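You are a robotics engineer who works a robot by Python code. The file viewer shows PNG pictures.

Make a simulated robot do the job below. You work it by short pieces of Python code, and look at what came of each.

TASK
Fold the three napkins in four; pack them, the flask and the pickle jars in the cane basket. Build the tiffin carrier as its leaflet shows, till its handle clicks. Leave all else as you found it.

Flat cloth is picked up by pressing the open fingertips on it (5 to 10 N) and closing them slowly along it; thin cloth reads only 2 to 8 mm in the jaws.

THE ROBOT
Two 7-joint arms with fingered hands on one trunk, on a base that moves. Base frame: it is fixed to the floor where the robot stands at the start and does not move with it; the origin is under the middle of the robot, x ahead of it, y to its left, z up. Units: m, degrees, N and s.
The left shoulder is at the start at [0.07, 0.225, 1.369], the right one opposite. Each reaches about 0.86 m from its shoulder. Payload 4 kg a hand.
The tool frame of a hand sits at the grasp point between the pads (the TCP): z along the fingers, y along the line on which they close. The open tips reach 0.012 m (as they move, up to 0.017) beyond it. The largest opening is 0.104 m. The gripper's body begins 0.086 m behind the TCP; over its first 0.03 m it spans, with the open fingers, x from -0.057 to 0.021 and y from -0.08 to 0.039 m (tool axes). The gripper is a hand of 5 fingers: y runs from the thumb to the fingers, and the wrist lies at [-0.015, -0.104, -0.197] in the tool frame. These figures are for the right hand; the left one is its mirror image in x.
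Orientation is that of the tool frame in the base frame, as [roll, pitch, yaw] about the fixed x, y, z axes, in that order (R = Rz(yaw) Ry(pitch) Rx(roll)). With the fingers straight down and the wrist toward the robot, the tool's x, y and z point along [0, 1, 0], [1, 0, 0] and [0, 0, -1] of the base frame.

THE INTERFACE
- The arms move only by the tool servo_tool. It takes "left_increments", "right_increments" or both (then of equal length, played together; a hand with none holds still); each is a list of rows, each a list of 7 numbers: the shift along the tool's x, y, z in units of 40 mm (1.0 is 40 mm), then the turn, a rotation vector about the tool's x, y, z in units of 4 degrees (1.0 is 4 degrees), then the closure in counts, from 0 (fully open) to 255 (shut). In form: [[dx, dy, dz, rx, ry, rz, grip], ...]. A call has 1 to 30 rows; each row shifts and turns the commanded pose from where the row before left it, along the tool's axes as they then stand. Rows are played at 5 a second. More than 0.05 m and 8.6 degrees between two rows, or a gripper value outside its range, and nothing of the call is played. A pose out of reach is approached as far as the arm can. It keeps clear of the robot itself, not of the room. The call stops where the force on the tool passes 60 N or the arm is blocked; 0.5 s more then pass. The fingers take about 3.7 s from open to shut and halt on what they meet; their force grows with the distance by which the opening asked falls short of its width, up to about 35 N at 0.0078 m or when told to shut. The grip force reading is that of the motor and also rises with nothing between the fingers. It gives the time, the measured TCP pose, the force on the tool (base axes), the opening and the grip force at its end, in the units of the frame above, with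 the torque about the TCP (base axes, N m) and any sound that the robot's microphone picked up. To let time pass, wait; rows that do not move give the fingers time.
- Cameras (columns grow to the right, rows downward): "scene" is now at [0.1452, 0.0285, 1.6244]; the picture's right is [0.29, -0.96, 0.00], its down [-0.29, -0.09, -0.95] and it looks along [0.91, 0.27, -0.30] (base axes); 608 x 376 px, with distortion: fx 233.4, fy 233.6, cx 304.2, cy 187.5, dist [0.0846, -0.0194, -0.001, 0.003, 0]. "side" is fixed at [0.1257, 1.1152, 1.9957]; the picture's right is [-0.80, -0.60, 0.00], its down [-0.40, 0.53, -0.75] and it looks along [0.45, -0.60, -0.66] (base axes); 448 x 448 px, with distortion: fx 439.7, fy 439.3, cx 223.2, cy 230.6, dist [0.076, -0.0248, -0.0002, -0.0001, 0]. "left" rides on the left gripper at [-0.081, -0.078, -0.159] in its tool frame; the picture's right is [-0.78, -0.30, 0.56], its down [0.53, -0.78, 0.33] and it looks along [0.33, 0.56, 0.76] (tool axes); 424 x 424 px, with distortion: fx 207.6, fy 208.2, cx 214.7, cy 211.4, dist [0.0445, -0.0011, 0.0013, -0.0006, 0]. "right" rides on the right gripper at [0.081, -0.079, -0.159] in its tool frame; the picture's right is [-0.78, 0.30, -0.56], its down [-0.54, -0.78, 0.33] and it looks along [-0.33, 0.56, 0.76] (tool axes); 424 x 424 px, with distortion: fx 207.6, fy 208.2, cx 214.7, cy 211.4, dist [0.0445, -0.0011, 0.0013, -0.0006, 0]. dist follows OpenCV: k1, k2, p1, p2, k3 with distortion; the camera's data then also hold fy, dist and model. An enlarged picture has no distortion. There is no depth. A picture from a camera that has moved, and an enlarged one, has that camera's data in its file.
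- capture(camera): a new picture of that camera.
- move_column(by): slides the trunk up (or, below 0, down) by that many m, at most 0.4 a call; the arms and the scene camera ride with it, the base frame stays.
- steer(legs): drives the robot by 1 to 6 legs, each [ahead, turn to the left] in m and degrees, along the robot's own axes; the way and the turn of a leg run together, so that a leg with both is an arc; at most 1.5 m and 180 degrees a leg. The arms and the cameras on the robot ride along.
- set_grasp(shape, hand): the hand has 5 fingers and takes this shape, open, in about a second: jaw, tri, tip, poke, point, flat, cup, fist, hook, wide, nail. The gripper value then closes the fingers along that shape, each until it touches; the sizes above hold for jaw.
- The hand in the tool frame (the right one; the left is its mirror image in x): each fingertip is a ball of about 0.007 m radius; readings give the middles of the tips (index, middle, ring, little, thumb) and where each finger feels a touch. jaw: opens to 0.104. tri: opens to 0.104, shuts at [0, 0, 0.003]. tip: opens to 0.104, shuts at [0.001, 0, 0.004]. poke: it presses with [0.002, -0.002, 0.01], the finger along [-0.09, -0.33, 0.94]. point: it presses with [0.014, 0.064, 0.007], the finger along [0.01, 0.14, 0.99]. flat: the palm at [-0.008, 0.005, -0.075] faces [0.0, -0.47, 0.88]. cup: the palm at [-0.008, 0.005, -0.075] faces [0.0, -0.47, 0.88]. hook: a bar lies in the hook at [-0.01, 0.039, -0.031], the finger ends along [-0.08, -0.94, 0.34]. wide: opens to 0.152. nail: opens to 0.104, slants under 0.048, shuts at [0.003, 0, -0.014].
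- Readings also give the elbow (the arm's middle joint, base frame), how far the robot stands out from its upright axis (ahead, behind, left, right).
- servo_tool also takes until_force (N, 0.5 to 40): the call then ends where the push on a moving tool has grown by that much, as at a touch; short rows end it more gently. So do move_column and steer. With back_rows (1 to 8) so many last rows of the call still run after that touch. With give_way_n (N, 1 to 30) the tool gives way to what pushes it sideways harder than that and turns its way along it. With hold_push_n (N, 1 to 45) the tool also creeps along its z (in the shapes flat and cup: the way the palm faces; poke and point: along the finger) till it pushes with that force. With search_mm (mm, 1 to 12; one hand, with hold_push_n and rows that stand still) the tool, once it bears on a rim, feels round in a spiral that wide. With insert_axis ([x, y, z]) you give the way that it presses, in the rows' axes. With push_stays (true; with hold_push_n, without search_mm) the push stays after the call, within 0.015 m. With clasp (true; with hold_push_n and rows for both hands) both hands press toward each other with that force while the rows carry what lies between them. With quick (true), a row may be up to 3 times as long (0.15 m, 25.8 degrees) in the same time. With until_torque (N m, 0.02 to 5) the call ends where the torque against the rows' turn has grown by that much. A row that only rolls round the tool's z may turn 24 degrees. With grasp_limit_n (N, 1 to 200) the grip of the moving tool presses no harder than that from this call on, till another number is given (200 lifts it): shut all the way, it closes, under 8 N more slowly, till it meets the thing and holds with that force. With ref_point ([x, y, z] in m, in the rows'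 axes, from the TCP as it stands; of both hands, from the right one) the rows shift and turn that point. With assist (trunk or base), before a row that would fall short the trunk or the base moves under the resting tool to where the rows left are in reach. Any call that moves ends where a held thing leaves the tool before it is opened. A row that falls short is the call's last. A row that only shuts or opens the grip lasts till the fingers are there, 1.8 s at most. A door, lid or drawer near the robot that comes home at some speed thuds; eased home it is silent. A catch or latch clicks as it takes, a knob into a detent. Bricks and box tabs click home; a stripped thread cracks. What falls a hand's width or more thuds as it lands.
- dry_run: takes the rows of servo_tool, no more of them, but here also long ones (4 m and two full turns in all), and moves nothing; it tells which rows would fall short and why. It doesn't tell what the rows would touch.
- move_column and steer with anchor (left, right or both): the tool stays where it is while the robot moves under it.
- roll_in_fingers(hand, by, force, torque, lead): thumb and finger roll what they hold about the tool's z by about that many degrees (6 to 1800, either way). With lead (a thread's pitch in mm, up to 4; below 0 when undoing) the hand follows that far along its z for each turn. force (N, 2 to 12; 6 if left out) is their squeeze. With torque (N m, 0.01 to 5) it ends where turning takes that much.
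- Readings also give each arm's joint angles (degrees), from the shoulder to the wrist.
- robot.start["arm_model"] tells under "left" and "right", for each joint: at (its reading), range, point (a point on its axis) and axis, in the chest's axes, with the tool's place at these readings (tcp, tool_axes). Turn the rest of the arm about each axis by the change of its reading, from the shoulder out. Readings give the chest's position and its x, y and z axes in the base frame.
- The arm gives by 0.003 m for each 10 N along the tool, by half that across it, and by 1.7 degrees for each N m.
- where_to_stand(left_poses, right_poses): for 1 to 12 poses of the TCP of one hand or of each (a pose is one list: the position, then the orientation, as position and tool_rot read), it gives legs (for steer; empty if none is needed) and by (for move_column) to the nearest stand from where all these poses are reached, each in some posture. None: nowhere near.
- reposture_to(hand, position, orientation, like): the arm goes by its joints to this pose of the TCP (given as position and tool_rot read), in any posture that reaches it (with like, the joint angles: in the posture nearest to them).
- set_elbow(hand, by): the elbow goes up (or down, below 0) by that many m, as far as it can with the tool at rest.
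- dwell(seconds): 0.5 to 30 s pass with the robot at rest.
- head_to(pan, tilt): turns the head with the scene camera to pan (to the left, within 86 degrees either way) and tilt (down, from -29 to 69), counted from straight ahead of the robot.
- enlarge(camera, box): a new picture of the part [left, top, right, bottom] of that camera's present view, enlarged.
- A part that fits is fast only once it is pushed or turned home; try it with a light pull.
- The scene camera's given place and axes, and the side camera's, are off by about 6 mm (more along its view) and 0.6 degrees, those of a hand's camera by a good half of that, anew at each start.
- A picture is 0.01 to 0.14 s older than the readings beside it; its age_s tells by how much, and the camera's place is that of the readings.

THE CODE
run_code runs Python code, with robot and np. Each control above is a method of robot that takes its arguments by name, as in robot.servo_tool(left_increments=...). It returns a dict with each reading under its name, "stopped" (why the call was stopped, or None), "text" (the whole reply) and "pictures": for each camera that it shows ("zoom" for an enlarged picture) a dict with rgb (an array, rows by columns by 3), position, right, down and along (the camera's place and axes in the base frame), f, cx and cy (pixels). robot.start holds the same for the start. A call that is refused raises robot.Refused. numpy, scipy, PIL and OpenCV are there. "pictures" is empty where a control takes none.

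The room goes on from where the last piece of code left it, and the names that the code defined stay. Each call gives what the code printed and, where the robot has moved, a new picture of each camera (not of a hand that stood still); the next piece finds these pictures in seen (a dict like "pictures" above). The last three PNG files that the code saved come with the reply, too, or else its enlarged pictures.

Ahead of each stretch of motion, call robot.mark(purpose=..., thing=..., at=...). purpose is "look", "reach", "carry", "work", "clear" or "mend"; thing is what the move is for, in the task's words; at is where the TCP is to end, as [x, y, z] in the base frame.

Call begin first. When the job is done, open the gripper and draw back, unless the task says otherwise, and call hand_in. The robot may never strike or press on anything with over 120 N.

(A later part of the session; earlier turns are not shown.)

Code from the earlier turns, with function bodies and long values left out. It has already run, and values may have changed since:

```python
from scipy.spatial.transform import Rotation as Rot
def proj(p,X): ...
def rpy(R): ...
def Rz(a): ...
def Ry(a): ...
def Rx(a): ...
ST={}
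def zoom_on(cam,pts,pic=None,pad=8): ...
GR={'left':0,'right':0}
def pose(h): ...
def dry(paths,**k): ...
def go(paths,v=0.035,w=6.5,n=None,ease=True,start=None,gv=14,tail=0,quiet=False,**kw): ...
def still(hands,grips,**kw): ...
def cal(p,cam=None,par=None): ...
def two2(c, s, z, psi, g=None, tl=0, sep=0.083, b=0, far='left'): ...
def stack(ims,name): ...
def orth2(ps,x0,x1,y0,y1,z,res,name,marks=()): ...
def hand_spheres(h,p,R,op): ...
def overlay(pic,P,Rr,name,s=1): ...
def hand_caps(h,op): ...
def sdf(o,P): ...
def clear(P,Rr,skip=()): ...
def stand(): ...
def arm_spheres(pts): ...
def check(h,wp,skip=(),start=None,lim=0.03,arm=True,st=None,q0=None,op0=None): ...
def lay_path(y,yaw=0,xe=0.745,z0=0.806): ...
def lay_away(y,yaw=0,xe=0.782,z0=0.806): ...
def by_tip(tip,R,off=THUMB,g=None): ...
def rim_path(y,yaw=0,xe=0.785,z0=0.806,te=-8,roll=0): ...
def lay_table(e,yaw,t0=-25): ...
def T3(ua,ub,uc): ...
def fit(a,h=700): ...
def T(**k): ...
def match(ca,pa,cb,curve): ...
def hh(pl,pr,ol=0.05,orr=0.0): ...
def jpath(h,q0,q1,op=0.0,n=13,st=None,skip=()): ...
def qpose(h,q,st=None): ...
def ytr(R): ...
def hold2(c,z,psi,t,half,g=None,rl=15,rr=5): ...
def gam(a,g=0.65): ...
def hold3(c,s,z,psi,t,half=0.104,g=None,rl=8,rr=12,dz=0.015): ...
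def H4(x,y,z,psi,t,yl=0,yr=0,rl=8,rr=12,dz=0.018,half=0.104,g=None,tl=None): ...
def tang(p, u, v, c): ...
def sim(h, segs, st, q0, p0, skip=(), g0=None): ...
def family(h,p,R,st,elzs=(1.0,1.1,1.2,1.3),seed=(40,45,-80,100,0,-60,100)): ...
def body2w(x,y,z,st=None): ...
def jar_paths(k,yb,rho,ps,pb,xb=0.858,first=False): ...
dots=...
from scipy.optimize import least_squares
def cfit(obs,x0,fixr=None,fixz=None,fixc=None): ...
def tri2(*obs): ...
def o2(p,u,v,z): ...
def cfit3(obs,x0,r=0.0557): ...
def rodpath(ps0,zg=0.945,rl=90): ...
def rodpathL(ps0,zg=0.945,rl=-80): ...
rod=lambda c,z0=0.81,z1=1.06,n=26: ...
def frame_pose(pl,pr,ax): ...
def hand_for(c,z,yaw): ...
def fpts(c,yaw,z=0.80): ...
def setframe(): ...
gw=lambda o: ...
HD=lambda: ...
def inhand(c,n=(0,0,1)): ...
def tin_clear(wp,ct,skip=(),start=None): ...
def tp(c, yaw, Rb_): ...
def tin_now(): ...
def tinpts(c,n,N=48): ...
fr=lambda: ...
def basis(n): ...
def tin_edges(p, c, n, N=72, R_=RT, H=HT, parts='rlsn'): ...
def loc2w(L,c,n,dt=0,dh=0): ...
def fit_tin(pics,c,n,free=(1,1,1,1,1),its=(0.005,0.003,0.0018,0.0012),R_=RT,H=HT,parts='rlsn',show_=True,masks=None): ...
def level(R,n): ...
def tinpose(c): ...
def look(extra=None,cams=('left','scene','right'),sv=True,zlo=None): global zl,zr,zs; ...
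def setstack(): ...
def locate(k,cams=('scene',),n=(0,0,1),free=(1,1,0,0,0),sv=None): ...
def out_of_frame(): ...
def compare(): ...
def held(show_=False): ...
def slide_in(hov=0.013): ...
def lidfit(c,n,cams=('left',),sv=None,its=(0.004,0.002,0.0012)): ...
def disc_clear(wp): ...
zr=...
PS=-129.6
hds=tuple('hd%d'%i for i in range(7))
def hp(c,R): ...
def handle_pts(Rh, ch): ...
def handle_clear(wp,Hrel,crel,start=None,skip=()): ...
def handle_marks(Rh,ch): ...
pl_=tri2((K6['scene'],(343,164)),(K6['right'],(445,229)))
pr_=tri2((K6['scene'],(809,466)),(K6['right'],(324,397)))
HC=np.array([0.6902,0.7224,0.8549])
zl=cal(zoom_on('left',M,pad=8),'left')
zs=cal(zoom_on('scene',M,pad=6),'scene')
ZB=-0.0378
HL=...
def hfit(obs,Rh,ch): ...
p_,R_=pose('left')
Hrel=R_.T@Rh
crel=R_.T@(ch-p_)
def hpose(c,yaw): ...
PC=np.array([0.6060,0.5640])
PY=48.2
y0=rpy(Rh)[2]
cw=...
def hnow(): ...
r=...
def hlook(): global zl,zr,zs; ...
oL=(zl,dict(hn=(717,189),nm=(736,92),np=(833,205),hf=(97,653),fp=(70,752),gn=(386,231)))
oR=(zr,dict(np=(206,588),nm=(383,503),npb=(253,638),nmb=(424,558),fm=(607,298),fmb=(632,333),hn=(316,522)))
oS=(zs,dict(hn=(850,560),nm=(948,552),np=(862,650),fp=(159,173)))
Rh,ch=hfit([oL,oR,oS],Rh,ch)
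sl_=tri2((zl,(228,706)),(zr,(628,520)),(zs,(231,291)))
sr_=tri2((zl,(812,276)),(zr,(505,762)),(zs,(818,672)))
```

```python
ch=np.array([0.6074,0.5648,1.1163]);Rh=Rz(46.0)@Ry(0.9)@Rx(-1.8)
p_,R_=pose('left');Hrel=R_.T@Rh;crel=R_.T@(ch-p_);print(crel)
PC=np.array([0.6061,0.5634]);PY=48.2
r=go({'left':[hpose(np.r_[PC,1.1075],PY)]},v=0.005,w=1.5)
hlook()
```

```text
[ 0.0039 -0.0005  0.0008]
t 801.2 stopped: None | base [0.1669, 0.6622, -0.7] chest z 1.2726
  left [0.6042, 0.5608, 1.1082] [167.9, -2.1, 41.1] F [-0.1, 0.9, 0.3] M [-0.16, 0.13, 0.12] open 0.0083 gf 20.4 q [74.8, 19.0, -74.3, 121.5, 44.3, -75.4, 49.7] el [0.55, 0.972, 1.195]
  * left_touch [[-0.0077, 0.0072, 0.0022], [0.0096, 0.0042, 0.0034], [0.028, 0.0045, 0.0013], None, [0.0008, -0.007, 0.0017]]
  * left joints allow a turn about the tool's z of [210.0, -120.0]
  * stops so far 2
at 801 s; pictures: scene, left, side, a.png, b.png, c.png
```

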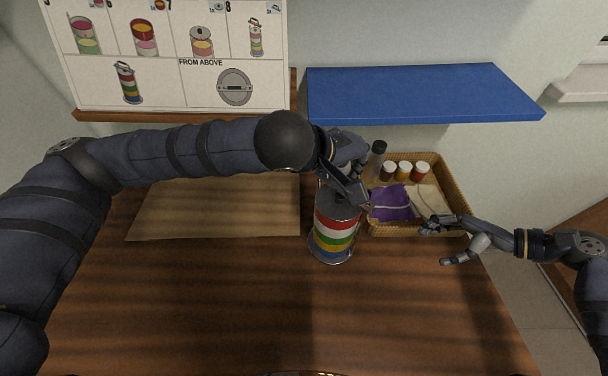

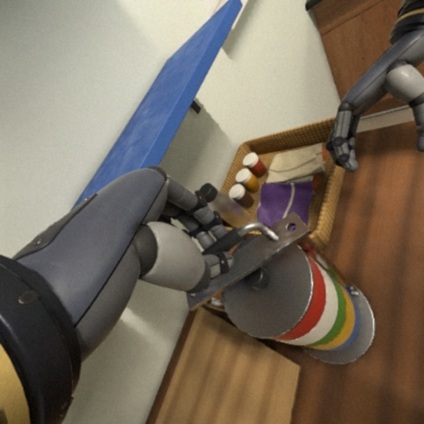

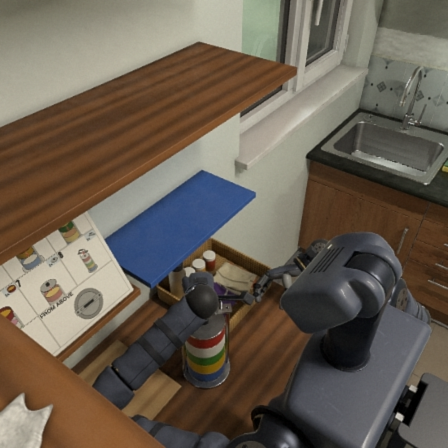

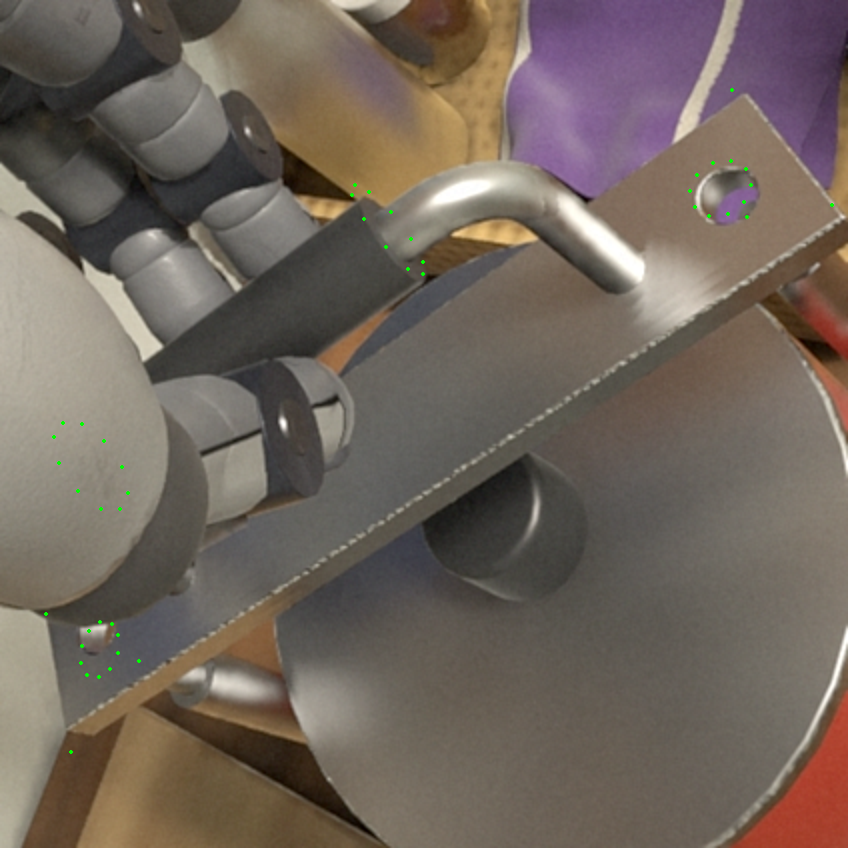

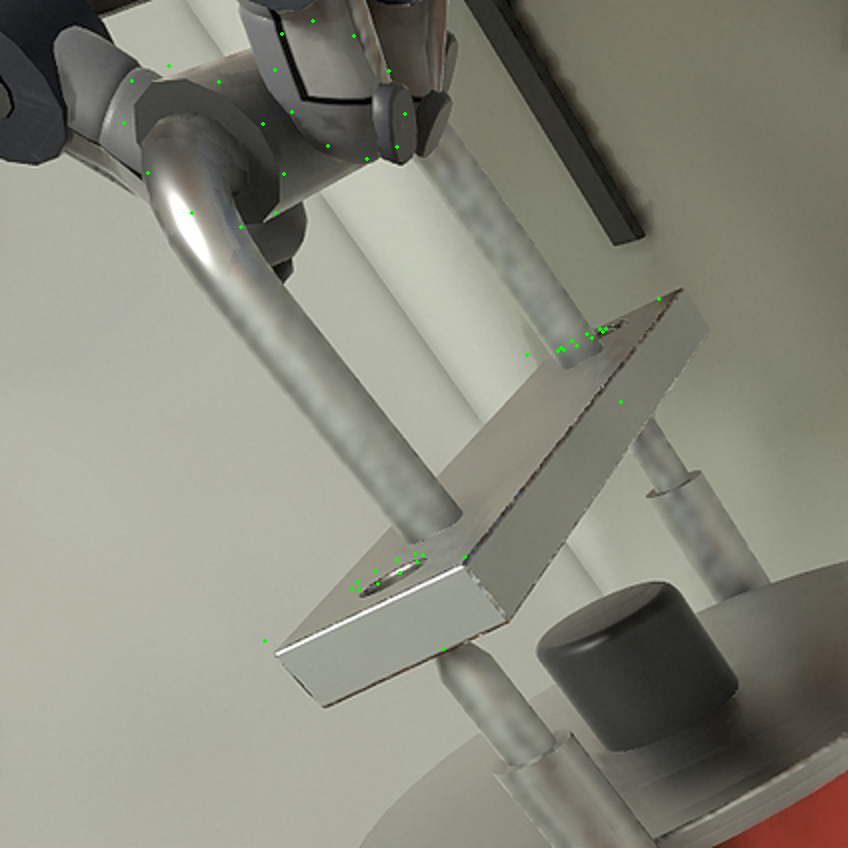

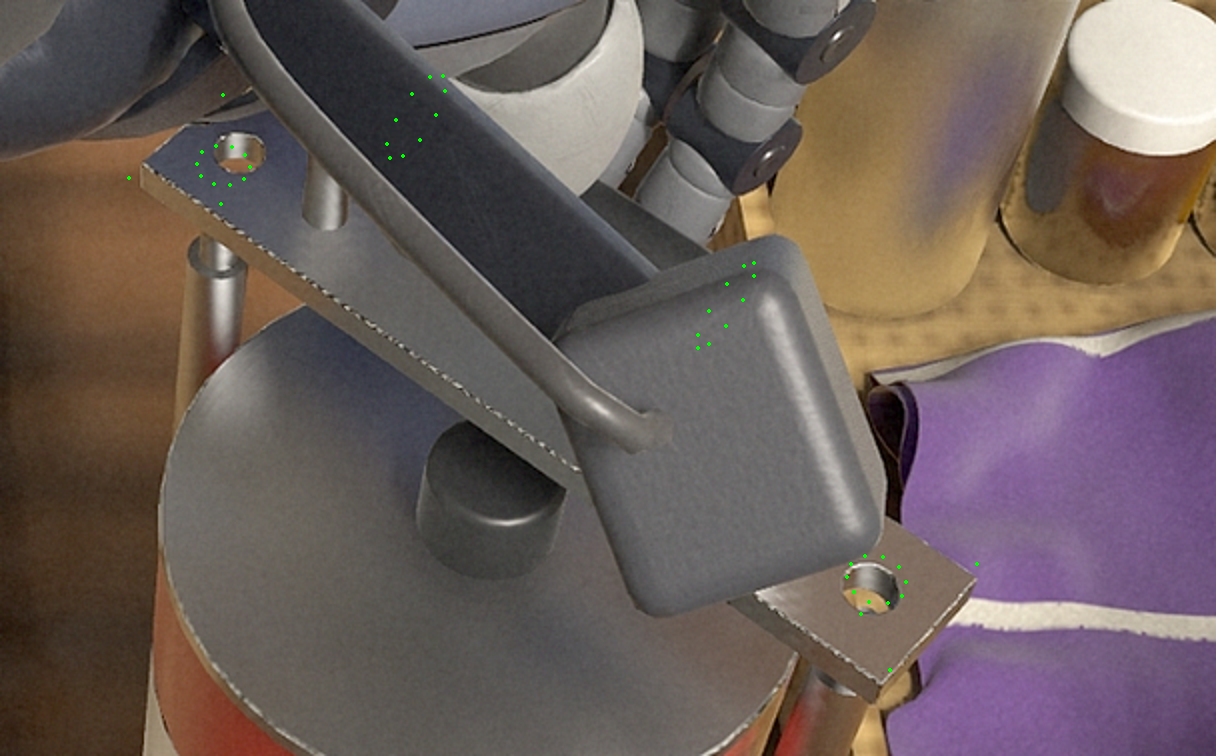

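```python
print(HL)
print(PC,PY,pl_,pr_)
print(pose('left'))
print(hnow())
```

```text
{'hn': [-0.064, 0, -0.0378], 'hf': [0.064, 0, -0.0378], 'nm': [-0.0742, -0.0127, -0.0378], 'np': [-0.0742, 0.0127, -0.0378], 'fm': [0.0742, -0.0127, -0.0378], 'fp': [0.0742, 0.0127, -0.0378], 'gn': [-0.0285, 0, 0], 'gf': [0.0285, 0, 0], 'nmb': [-0.0742, -0.0127, -0.0453], 'npb': [-0.0742, 0.0127, -0.0453], 'fmb': [0.0742, -0.0127, -0.0453], 'fpb': [0.0742, 0.0127, -0.0453]}
[0.6061 0.5634] 48.2 [0.6492 0.6112 1.0601] [0.5638 0.5164 1.0606]
(array([0.6042, 0.5608, 1.1082]), array([[ 0.7531,  0.637 ,  0.1648],
       [ 0.6569, -0.7419, -0.1344],
       [ 0.0366,  0.2095, -0.9771]]))
(array([[ 0.6668, -0.7453,  0.0033],
       [ 0.7453,  0.6668, -0.0018],
       [-0.0008,  0.0037,  1.    ]]), array([0.607 , 0.5636, 1.1075]))
at 801 s; pictures: none, as the robot has not moved
```

```python
obs=[(zl,dict(hn=(726,195),nm=(747,95),np=(845,217),hf=(96,637),fp=(66,728),gn=(392,240))),
(zr,dict(np=(276,654),nm=(464,564),npb=(325,707),nmb=(509,622),fm=(683,290),fmb=(709,328),hn=(392,578))),
(zs,dict(hn=(871,588),nm=(975,578),np=(877,683),hf=(239,153),fp=(140,166)))]
Rh,ch=hfit(obs,*hnow())
for k in ('hn','hf'): print(k,(ch+Rh@np.array(HL[k])).round(4))
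p_,R_=pose('left');Hrel=R_.T@Rh;crel=R_.T@(ch-p_)
print(tri2((zl,(190,685)),(zr,(673,484)),(zs,(216,256))))
hlook()
```

```text
c [0.6066 0.5638 1.1068] rpy [-2.7 -0.3 46.1] rms mm 0.62
hn [0.5636 0.5166 1.0687]
hf [0.6524 0.6088 1.0693]
[0.6489 0.6118 1.0463] [np.float64(0.8), np.float64(0.4), np.float64(0.6)]
[0.6489 0.6118 1.0463]
at 801 s; pictures: a.png, b.png, c.png
```

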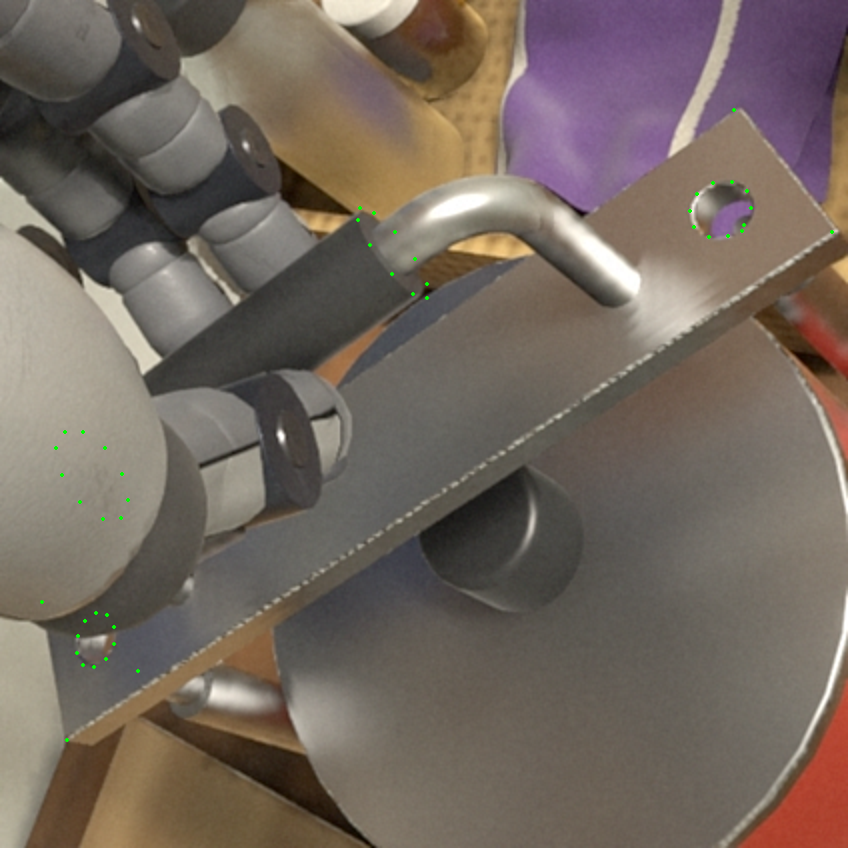

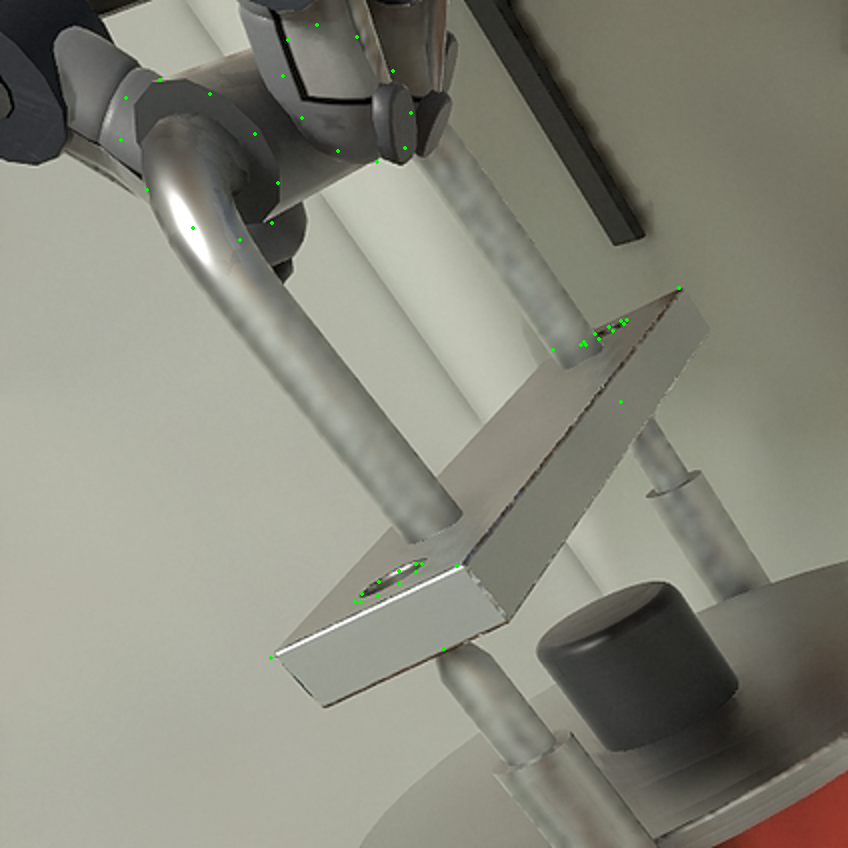

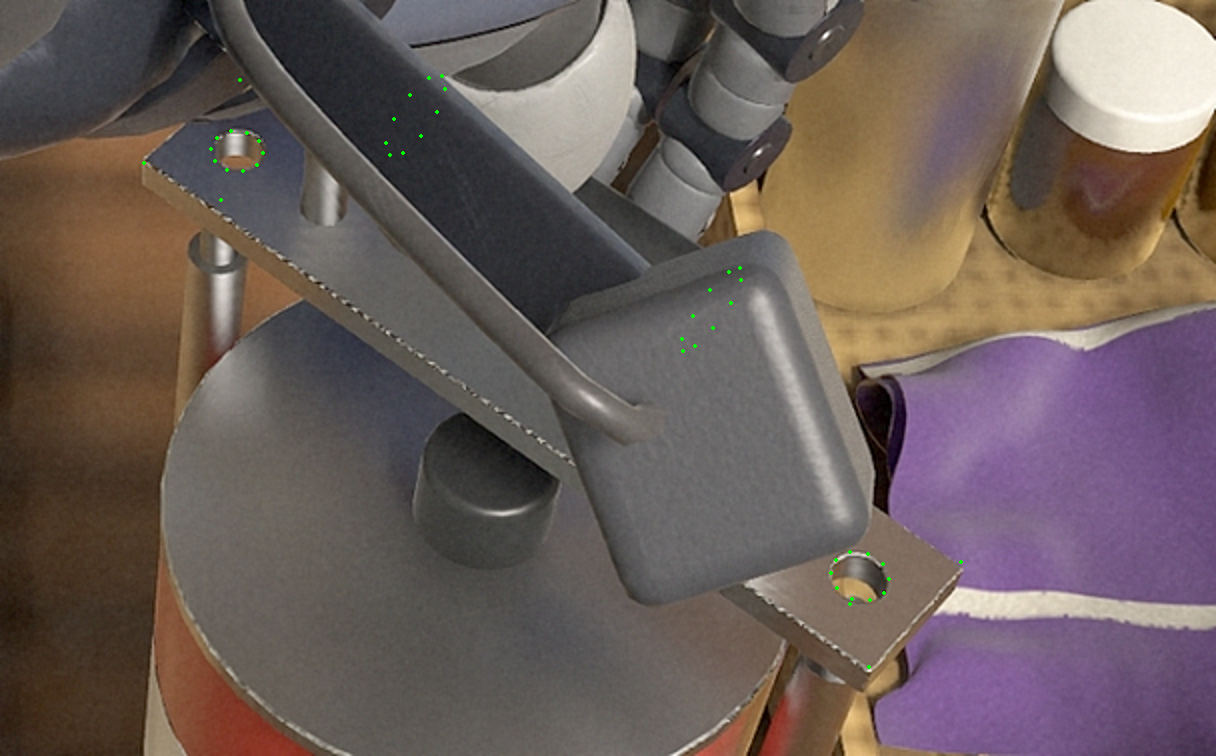

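```python
PC=np.array([0.6063,0.5640]);PY=48.4
tp=hpose(np.r_[PC,1.1075],PY);print(tp[0].round(4),np.round(rpy(tp[1]),1))
robot.mark(purpose='carry',thing='handle',at=[float(x) for x in tp[0]])
r=go({'left':[tp]},v=0.002,w=1.0)
hlook()
```

```text
[0.6041 0.5608 1.1089] [170.6  -1.6  43.3]
t 802.5 stopped: None | base [0.1668, 0.6622, -0.7] chest z 1.2726
  left [0.6034, 0.5609, 1.1093] [170.5, -1.6, 43.1] F [1.2, 1.1, -1.1] M [-0.1, 0.24, -0.08] open 0.0083 gf 19.5 q [75.9, 17.4, -73.9, 120.1, 46.4, -78.5, 51.2] el [0.5531, 0.9629, 1.2]
  * left_touch [[-0.0069, 0.0069, 0.002], [0.0105, 0.0051, 0.0018], [0.0267, 0.0041, 0.0004], None, [0.0006, -0.0079, 0.0023]]
  * left joints allow a turn about the tool's z of [210.0, -120.0]
  * stops so far 2
at 803 s; pictures: scene, side, a.png, b.png, c.png
```

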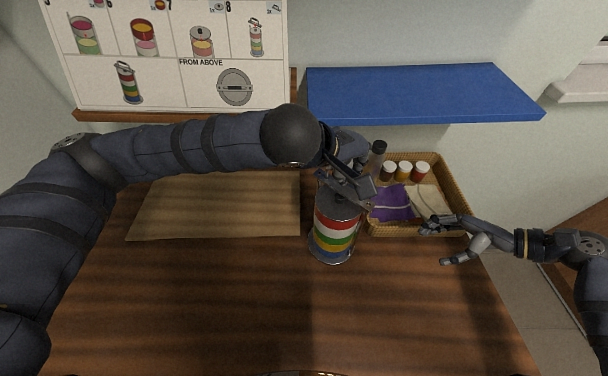

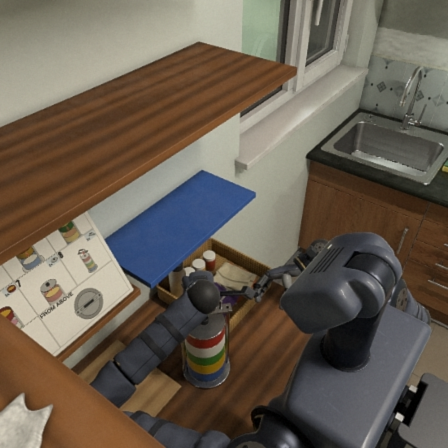

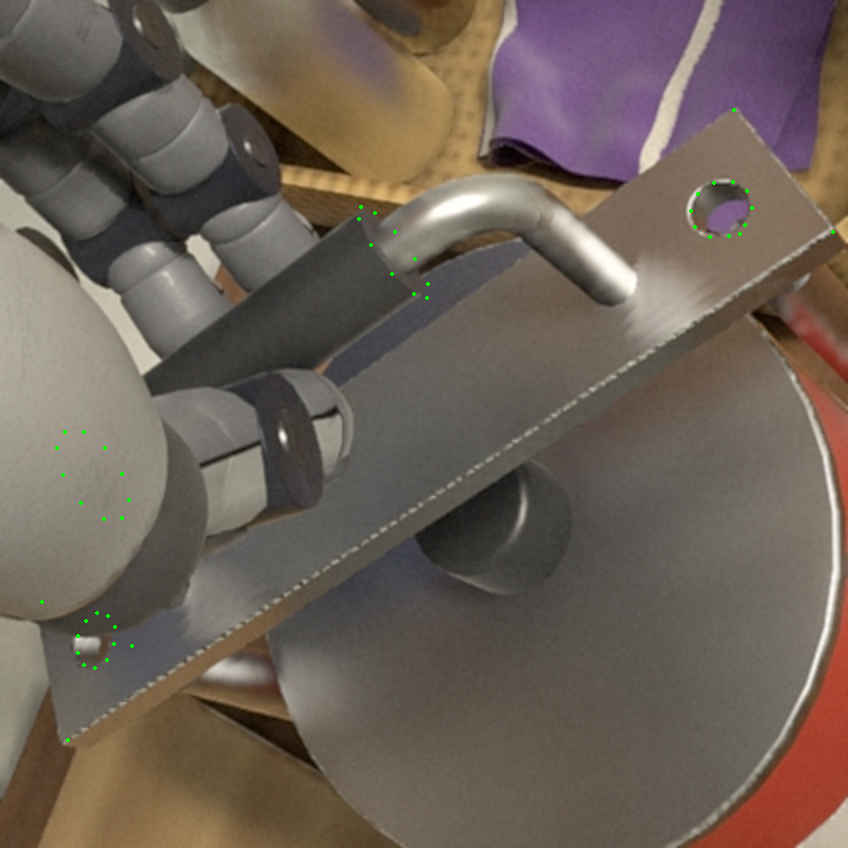

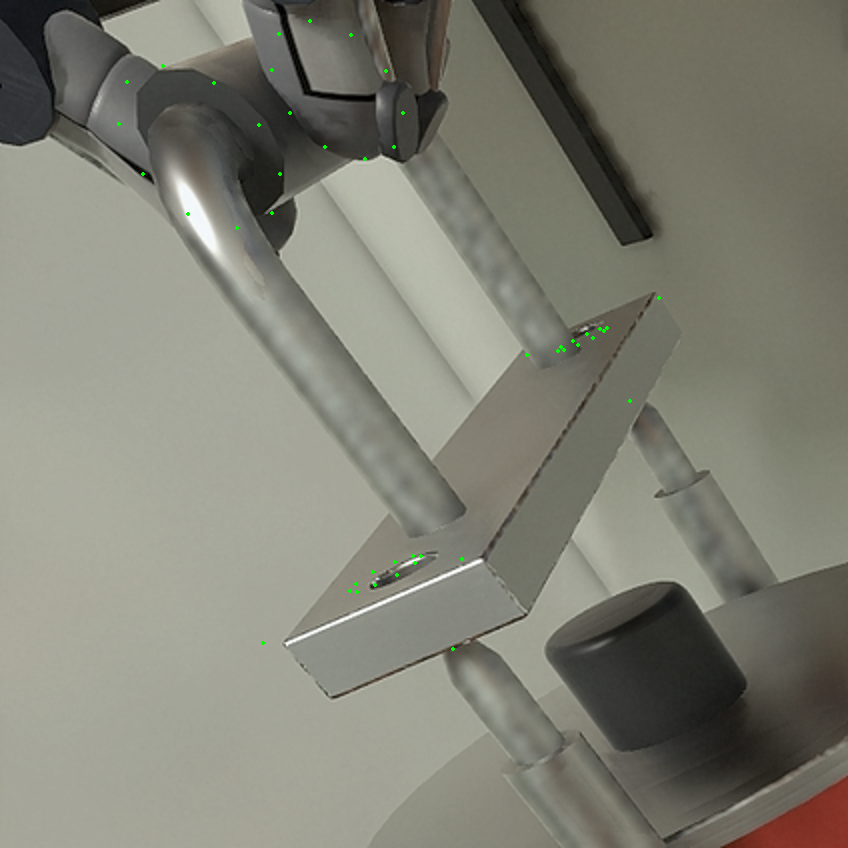

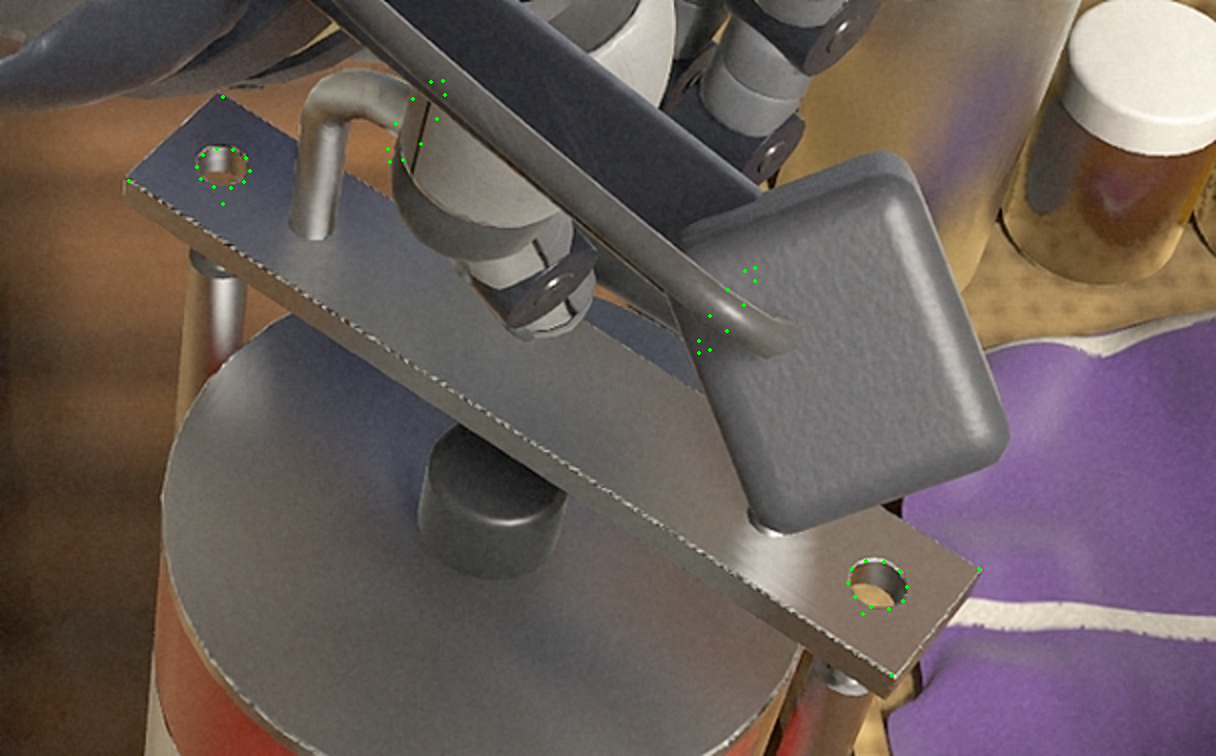

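```python
obs=[(zl,dict(hn=(719,208),nm=(735,109),np=(834,231),hf=(92,643),fp=(66,741))),
(zr,dict(np=(285,644),nm=(482,558),npb=(333,697),nmb=(528,613),fm=(654,293),fmb=(682,333),hn=(404,570),hf=(586,331))),
(zs,dict(hn=(877,584),nm=(980,570),np=(892,677),hf=(222,165),fp=(126,180),fm=(222,93)))]
Rh,ch=hfit(obs,*hnow())
for k in ('hn','hf'): print(k,(ch+Rh@np.array(HL[k])).round(4), 'bottom',(ch+Rh@(np.array(HL[k])-[0,0,0.0075])).round(4))
print('holes tri'); tri2((zl,(719,208)),(zr,(404,570)),(zs,(877,584))); tri2((zl,(92,643)),(zr,(586,331)),(zs,(222,165)))
print('shoulders'); tri2((zr,(543,752)),(zs,(843,674))); tri2((zr,(682,484)),(zs,(216,262)))
p_,R_=pose('left');Hrel=R_.T@Rh;crel=R_.T@(ch-p_)
```

```text
c [0.6053 0.5641 1.1078] rpy [-1.4 -0.7 48.7] rms mm 0.56
hn [0.564  0.5158 1.0693] bottom [0.5642 0.5158 1.0618]
hf [0.6486 0.6119 1.0708] bottom [0.6487 0.6119 1.0633]
holes tri
[0.5642 0.5158 1.069 ] [np.float64(0.4), np.float64(0.8), np.float64(0.4)]
[0.6493 0.612  1.0703] [np.float64(0.6), np.float64(0.8), np.float64(0.3)]
shoulders
[0.5634 0.5162 1.046 ] [np.float64(1.2), np.float64(1.2)]
[0.6485 0.6113 1.046 ] [np.float64(0.6), np.float64(0.6)]
at 803 s; pictures: none, as the robot has not moved
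```

```python
p_,R_=pose('left')
tp=(p_+[-0.0003,-0.0002,-0.0165],R_)
robot.mark(purpose='work',thing='handle',at=[float(x) for x in tp[0]])
r=go({'left':[tp]},v=0.0015,ease=False,until_force=8)
print(r['text'][-600:])
hlook()
```

```text
t 805.2 stopped: None | base [0.1669, 0.6622, -0.7] chest z 1.2726
  left [0.6034, 0.5602, 1.0938] [170.5, -1.7, 43.2] F [0.8, 0.4, 3.0] M [0.06, 0.05, 0.0] open 0.0083 gf 19.5 q [74.2, 17.6, -75.3, 120.0, 44.1, -77.6, 51.4] el [0.551, 0.964, 1.19]
  * left_touch [[-0.0068, 0.0071, 0.0021], [0.0101, 0.0048, 0.0021], [0.0266, 0.0042, -0.0001], None, [0.0, -0.006, 0.0021]]
  * left joints allow a turn about the tool's z of [210.0, -120.0]
  * stops so far 2
tips: [[0.0058, 0.0369, 0.004], [-0.0111, 0.0373, 0.0039], [-0.0279, 0.0382, 0.0003], [-0.0425, 0.0383, -0.0121], [0.0001, -0.0378, 0.0032]]
right_joint angles: [-18.6, 38.9, 24.1, 104.9, 100.3, -77.4, -8.2]
right_elbow: [0.168, 0.224, 1.028]
left joints allow a turn about the tool's z of: [210.0, -120.0]
trunk travel left (down, up): [-0.767, 0.173]
robot x, y, heading: [0.1669, 0.6622, -0.7]
stands out: [0.5, 0.27, 0.37, 0.56]
chest position: [0.167, 0.6626, 1.2726]
chest axes: [[0.9999, -0.0133, -0.0001], [0.0133, 0.9999, 0.0], [0.0001, 0.0, 1.0]]
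head pan, tilt: [0.1, 52.0]
stops so far: 2
at 805 s; pictures: scene, left, side, a.png, b.png, c.png
```

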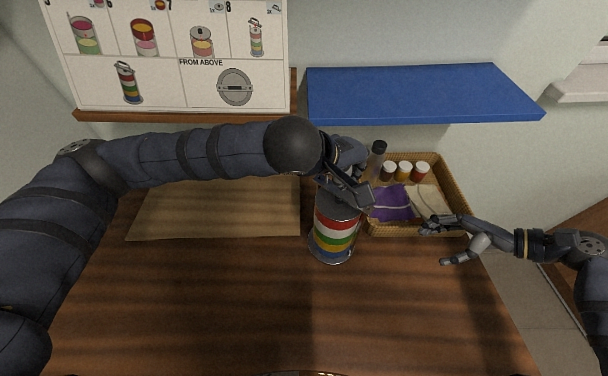

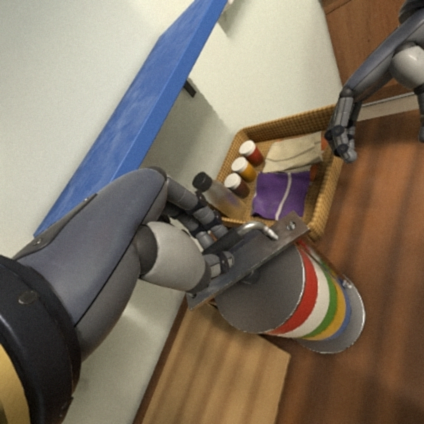

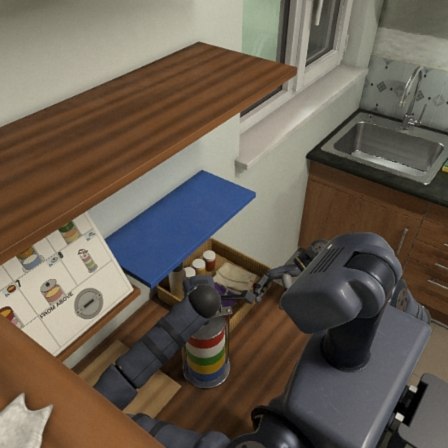

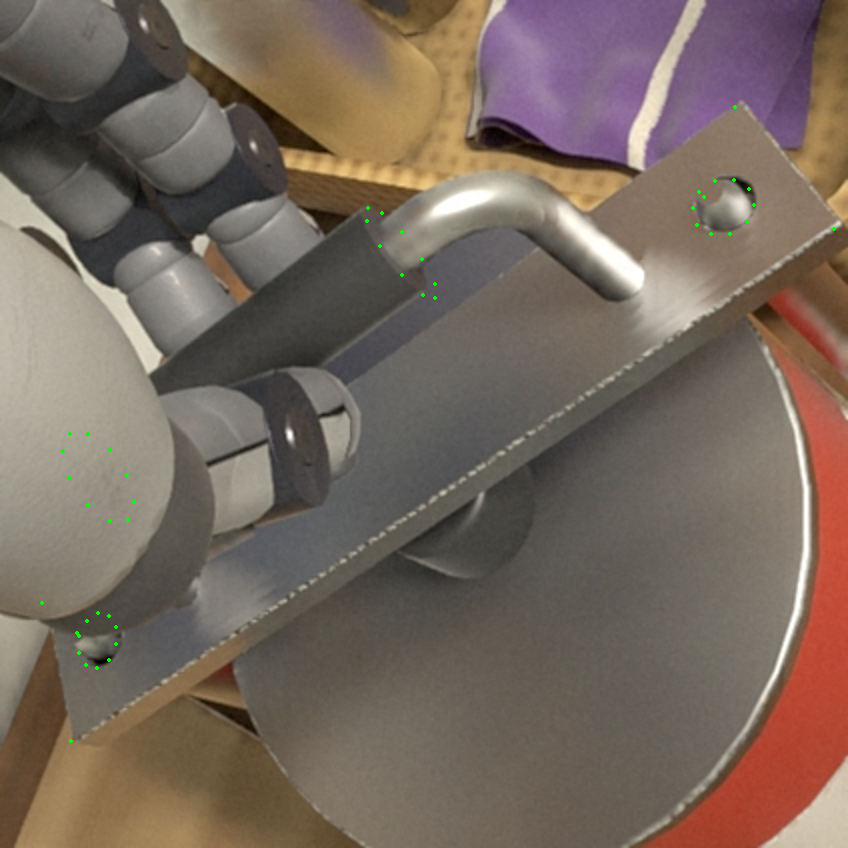

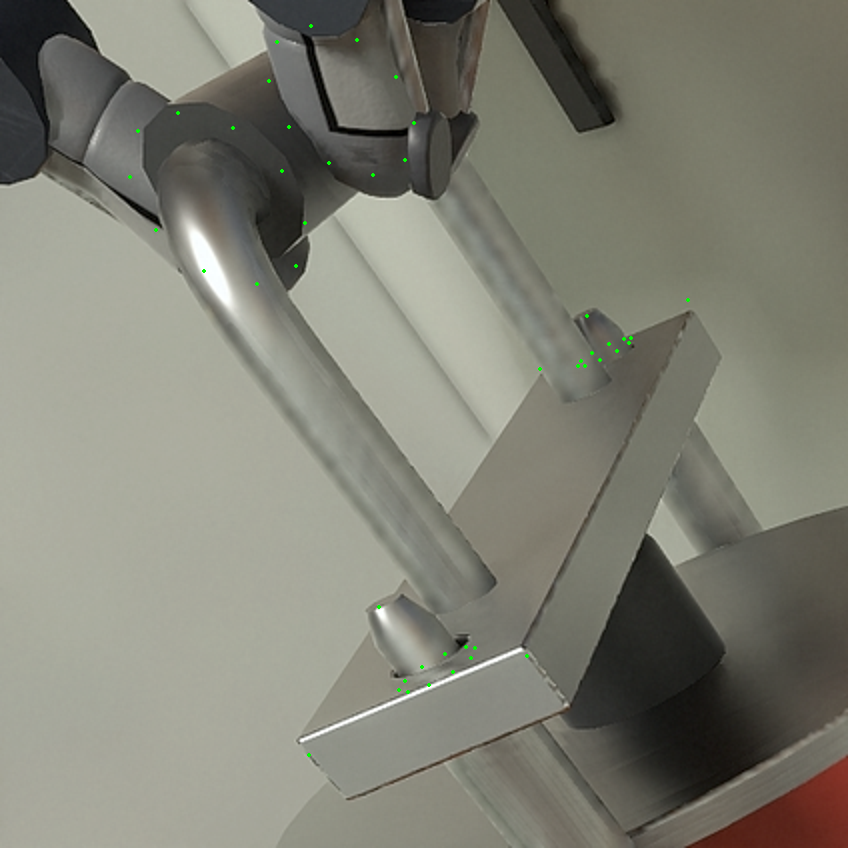

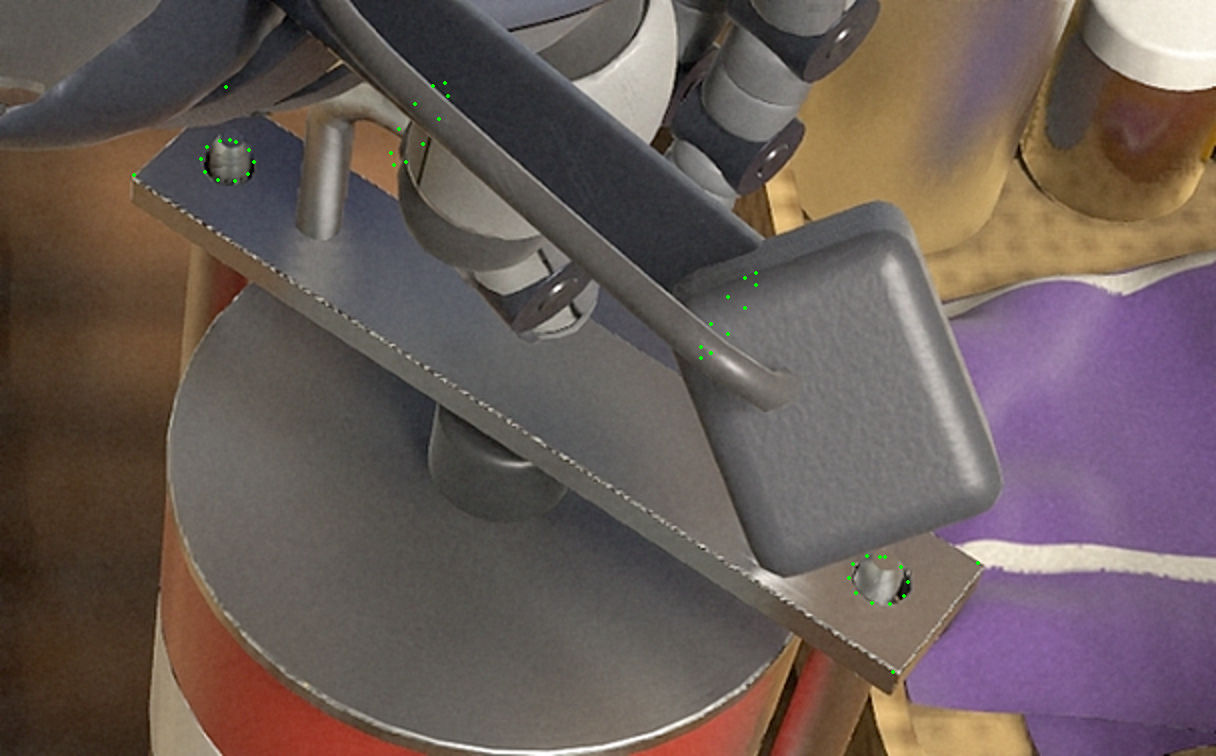

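```python
p_,R_=pose('left');ax=R_.T@np.array([0,0,-1.0])
robot.mark(purpose='work',thing='handle',at=[float(x) for x in p_-[0,0,0.003]])
r=still('left',[GR['left']]*10,hold_push_n=25,insert_axis=[float(x) for x in ax])
print(r['text'])
```

```text
t 807.0 stopped: stopped in row 7 (left hand): the held thing left the tool; the commanded pose is now the measured one | base [0.1669, 0.6622, -0.7] chest z 1.2726
  left [0.6039, 0.5595, 1.0677] [170.5, -1.7, 43.2] F [0.8, -0.6, 4.1] M [-0.18, 0.18, 0.03] open 0.0043 gf 0.1 q [71.1, 18.1, -77.4, 119.7, 40.2, -75.6, 51.4] el [0.545, 0.967, 1.173]
  * left_mean force [0.31, 0.89, 3.73]
  * left_touch [None, None, None, None, [-0.003, -0.0093, 0.0103]]
  * right_mean force [-2.1, 1.38, -2.3]
  * left joints allow a turn about the tool's z of [210.0, -120.0]
  * stops so far 2
  * stopped in row 7 (left hand) the held thing left the tool; the commanded pose is now the measured one
clock: 807.0
left_position: [0.6039, 0.5595, 1.0677]
left_tool_rot: [170.5, -1.7, 43.2]
left_force: [0.8, -0.6, 4.1]
left_mean force: [0.31, 0.89, 3.73]
left_moment: [-0.18, 0.18, 0.03]
left_opening: 0.0043
left_finger_force: 0.1
left_shape: wide
left_fingertips: [[-0.0058, 0.0091, 0.0037], [0.0111, 0.0094, 0.004], [0.0275, 0.0087, 0.0002], [0.0418, 0.0118, -0.0127], [0.0001, -0.0066, 0.0021]]
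left_touch: [-, -, -, -, [-0.003, -0.0093, 0.0103]]
left_joint angles: [71.1, 18.1, -77.4, 119.7, 40.2, -75.6, 51.4]
left_elbow: [0.545, 0.967, 1.173]
right_position: [0.5295, 0.3474, 0.9489]
right_tool_rot: [179.7, -52.2, 105.4]
right_force: [-3.0, 0.8, -3.5]
right_mean force: [-2.1, 1.38, -2.3]
right_moment: [0.44, -0.34, -0.41]
right_opening: 0.0596
right_finger_force: 0.0
right_shape: jaw
right_fingertips: [[0.0058, 0.0369, 0.004], [-0.0111, 0.0373, 0.0039], [-0.0279, 0.0382, 0.0003], [-0.0425, 0.0383, -0.0121], [0.0001, -0.0378, 0.0032]]
right_joint angles: [-18.6, 38.9, 24.1, 104.9, 100.3, -77.4, -8.2]
right_elbow: [0.168, 0.224, 1.028]
left joints allow a turn about the tool's z of: [210.0, -120.0]
trunk travel left (down, up): [-0.768, 0.172]
robot x, y, heading: [0.1669, 0.6622, -0.7]
stands out: [0.5, 0.27, 0.37, 0.56]
chest position: [0.1673, 0.6622, 1.2726]
chest axes: [[0.9999, -0.0134, -0.0003], [0.0134, 0.9999, 0.0004], [0.0003, -0.0004, 1.0]]
head pan, tilt: [0.1, 52.0]
stops so far: 2
stopped in row 7 (left hand): the held thing left the tool; the commanded pose is now the measured one
at 807 s; pictures: scene, left, side
```

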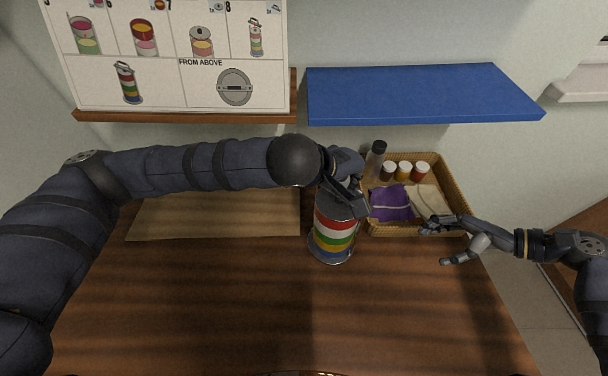

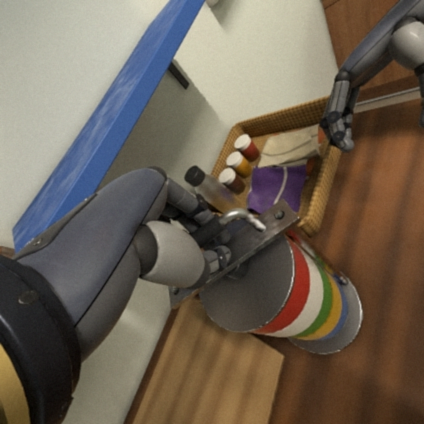

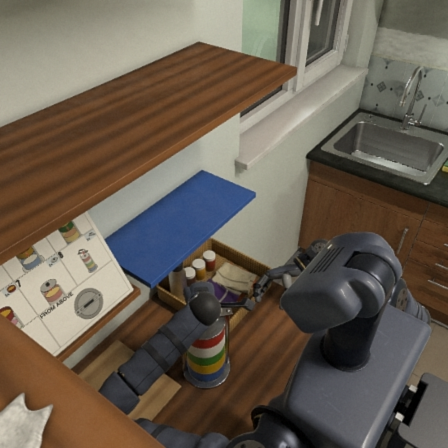

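```python
Rh=Rz(48.3);ch=np.array([0.6061,0.5637,1.0915])
M=handle_marks(Rh,ch);P=np.vstack([M,[pl_,pr_],np.array([pl_,pr_])-[0,0,0.02]])
zl,zr,zs=[cal(zoom_on(k,P,pad=8),k) for k in('left','right','scene')]
for z,s in((zl,'a.png'),(zr,'b.png'),(zs,'c.png')): dots(z,M[:1],s)
p_,R_=pose('left')
for t in r['left_fingertips']:
    w=p_+R_@np.array(t);print(w.round(4),(Rh.T@(w-ch)).round(4))
print([k for k in r.keys()])
```

```text
[0.6063 0.5486 1.0654] [-0.0112 -0.0102 -0.0261]
[0.6188 0.5599 1.0656] [ 0.0056 -0.012  -0.0259]
[0.6298 0.572  1.0698] [ 0.022  -0.0122 -0.0217]
[0.6406 0.5809 1.0834] [ 0.0357 -0.0143 -0.0081]
[0.5998 0.5641 1.0645] [-0.0039  0.005  -0.027 ]
['stopped', 'text', 'clock', 'left_position', 'left_tool_rot', 'left_force', 'left_mean force', 'left_moment', 'left_opening', 'left_finger_force', 'left_shape', 'left_fingertips', 'left_touch', 'left_joint angles', 'left_elbow', 'right_position', 'right_tool_rot', 'right_force', 'right_mean force', 'right_moment', 'right_opening', 'right_finger_force', 'right_shape', 'right_fingertips', 'right_joint angles', 'right_elbow', "left joints allow a turn about the tool's z of", 'trunk travel left (down, up)', 'robot x, y, heading', 'stands out', 'chest position', 'chest axes', 'head pan, tilt', 'stops so far', 'stopped in row 7 (left hand)', 'pictures']
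at 807 s; pictures: a.png, b.png, c.png
```

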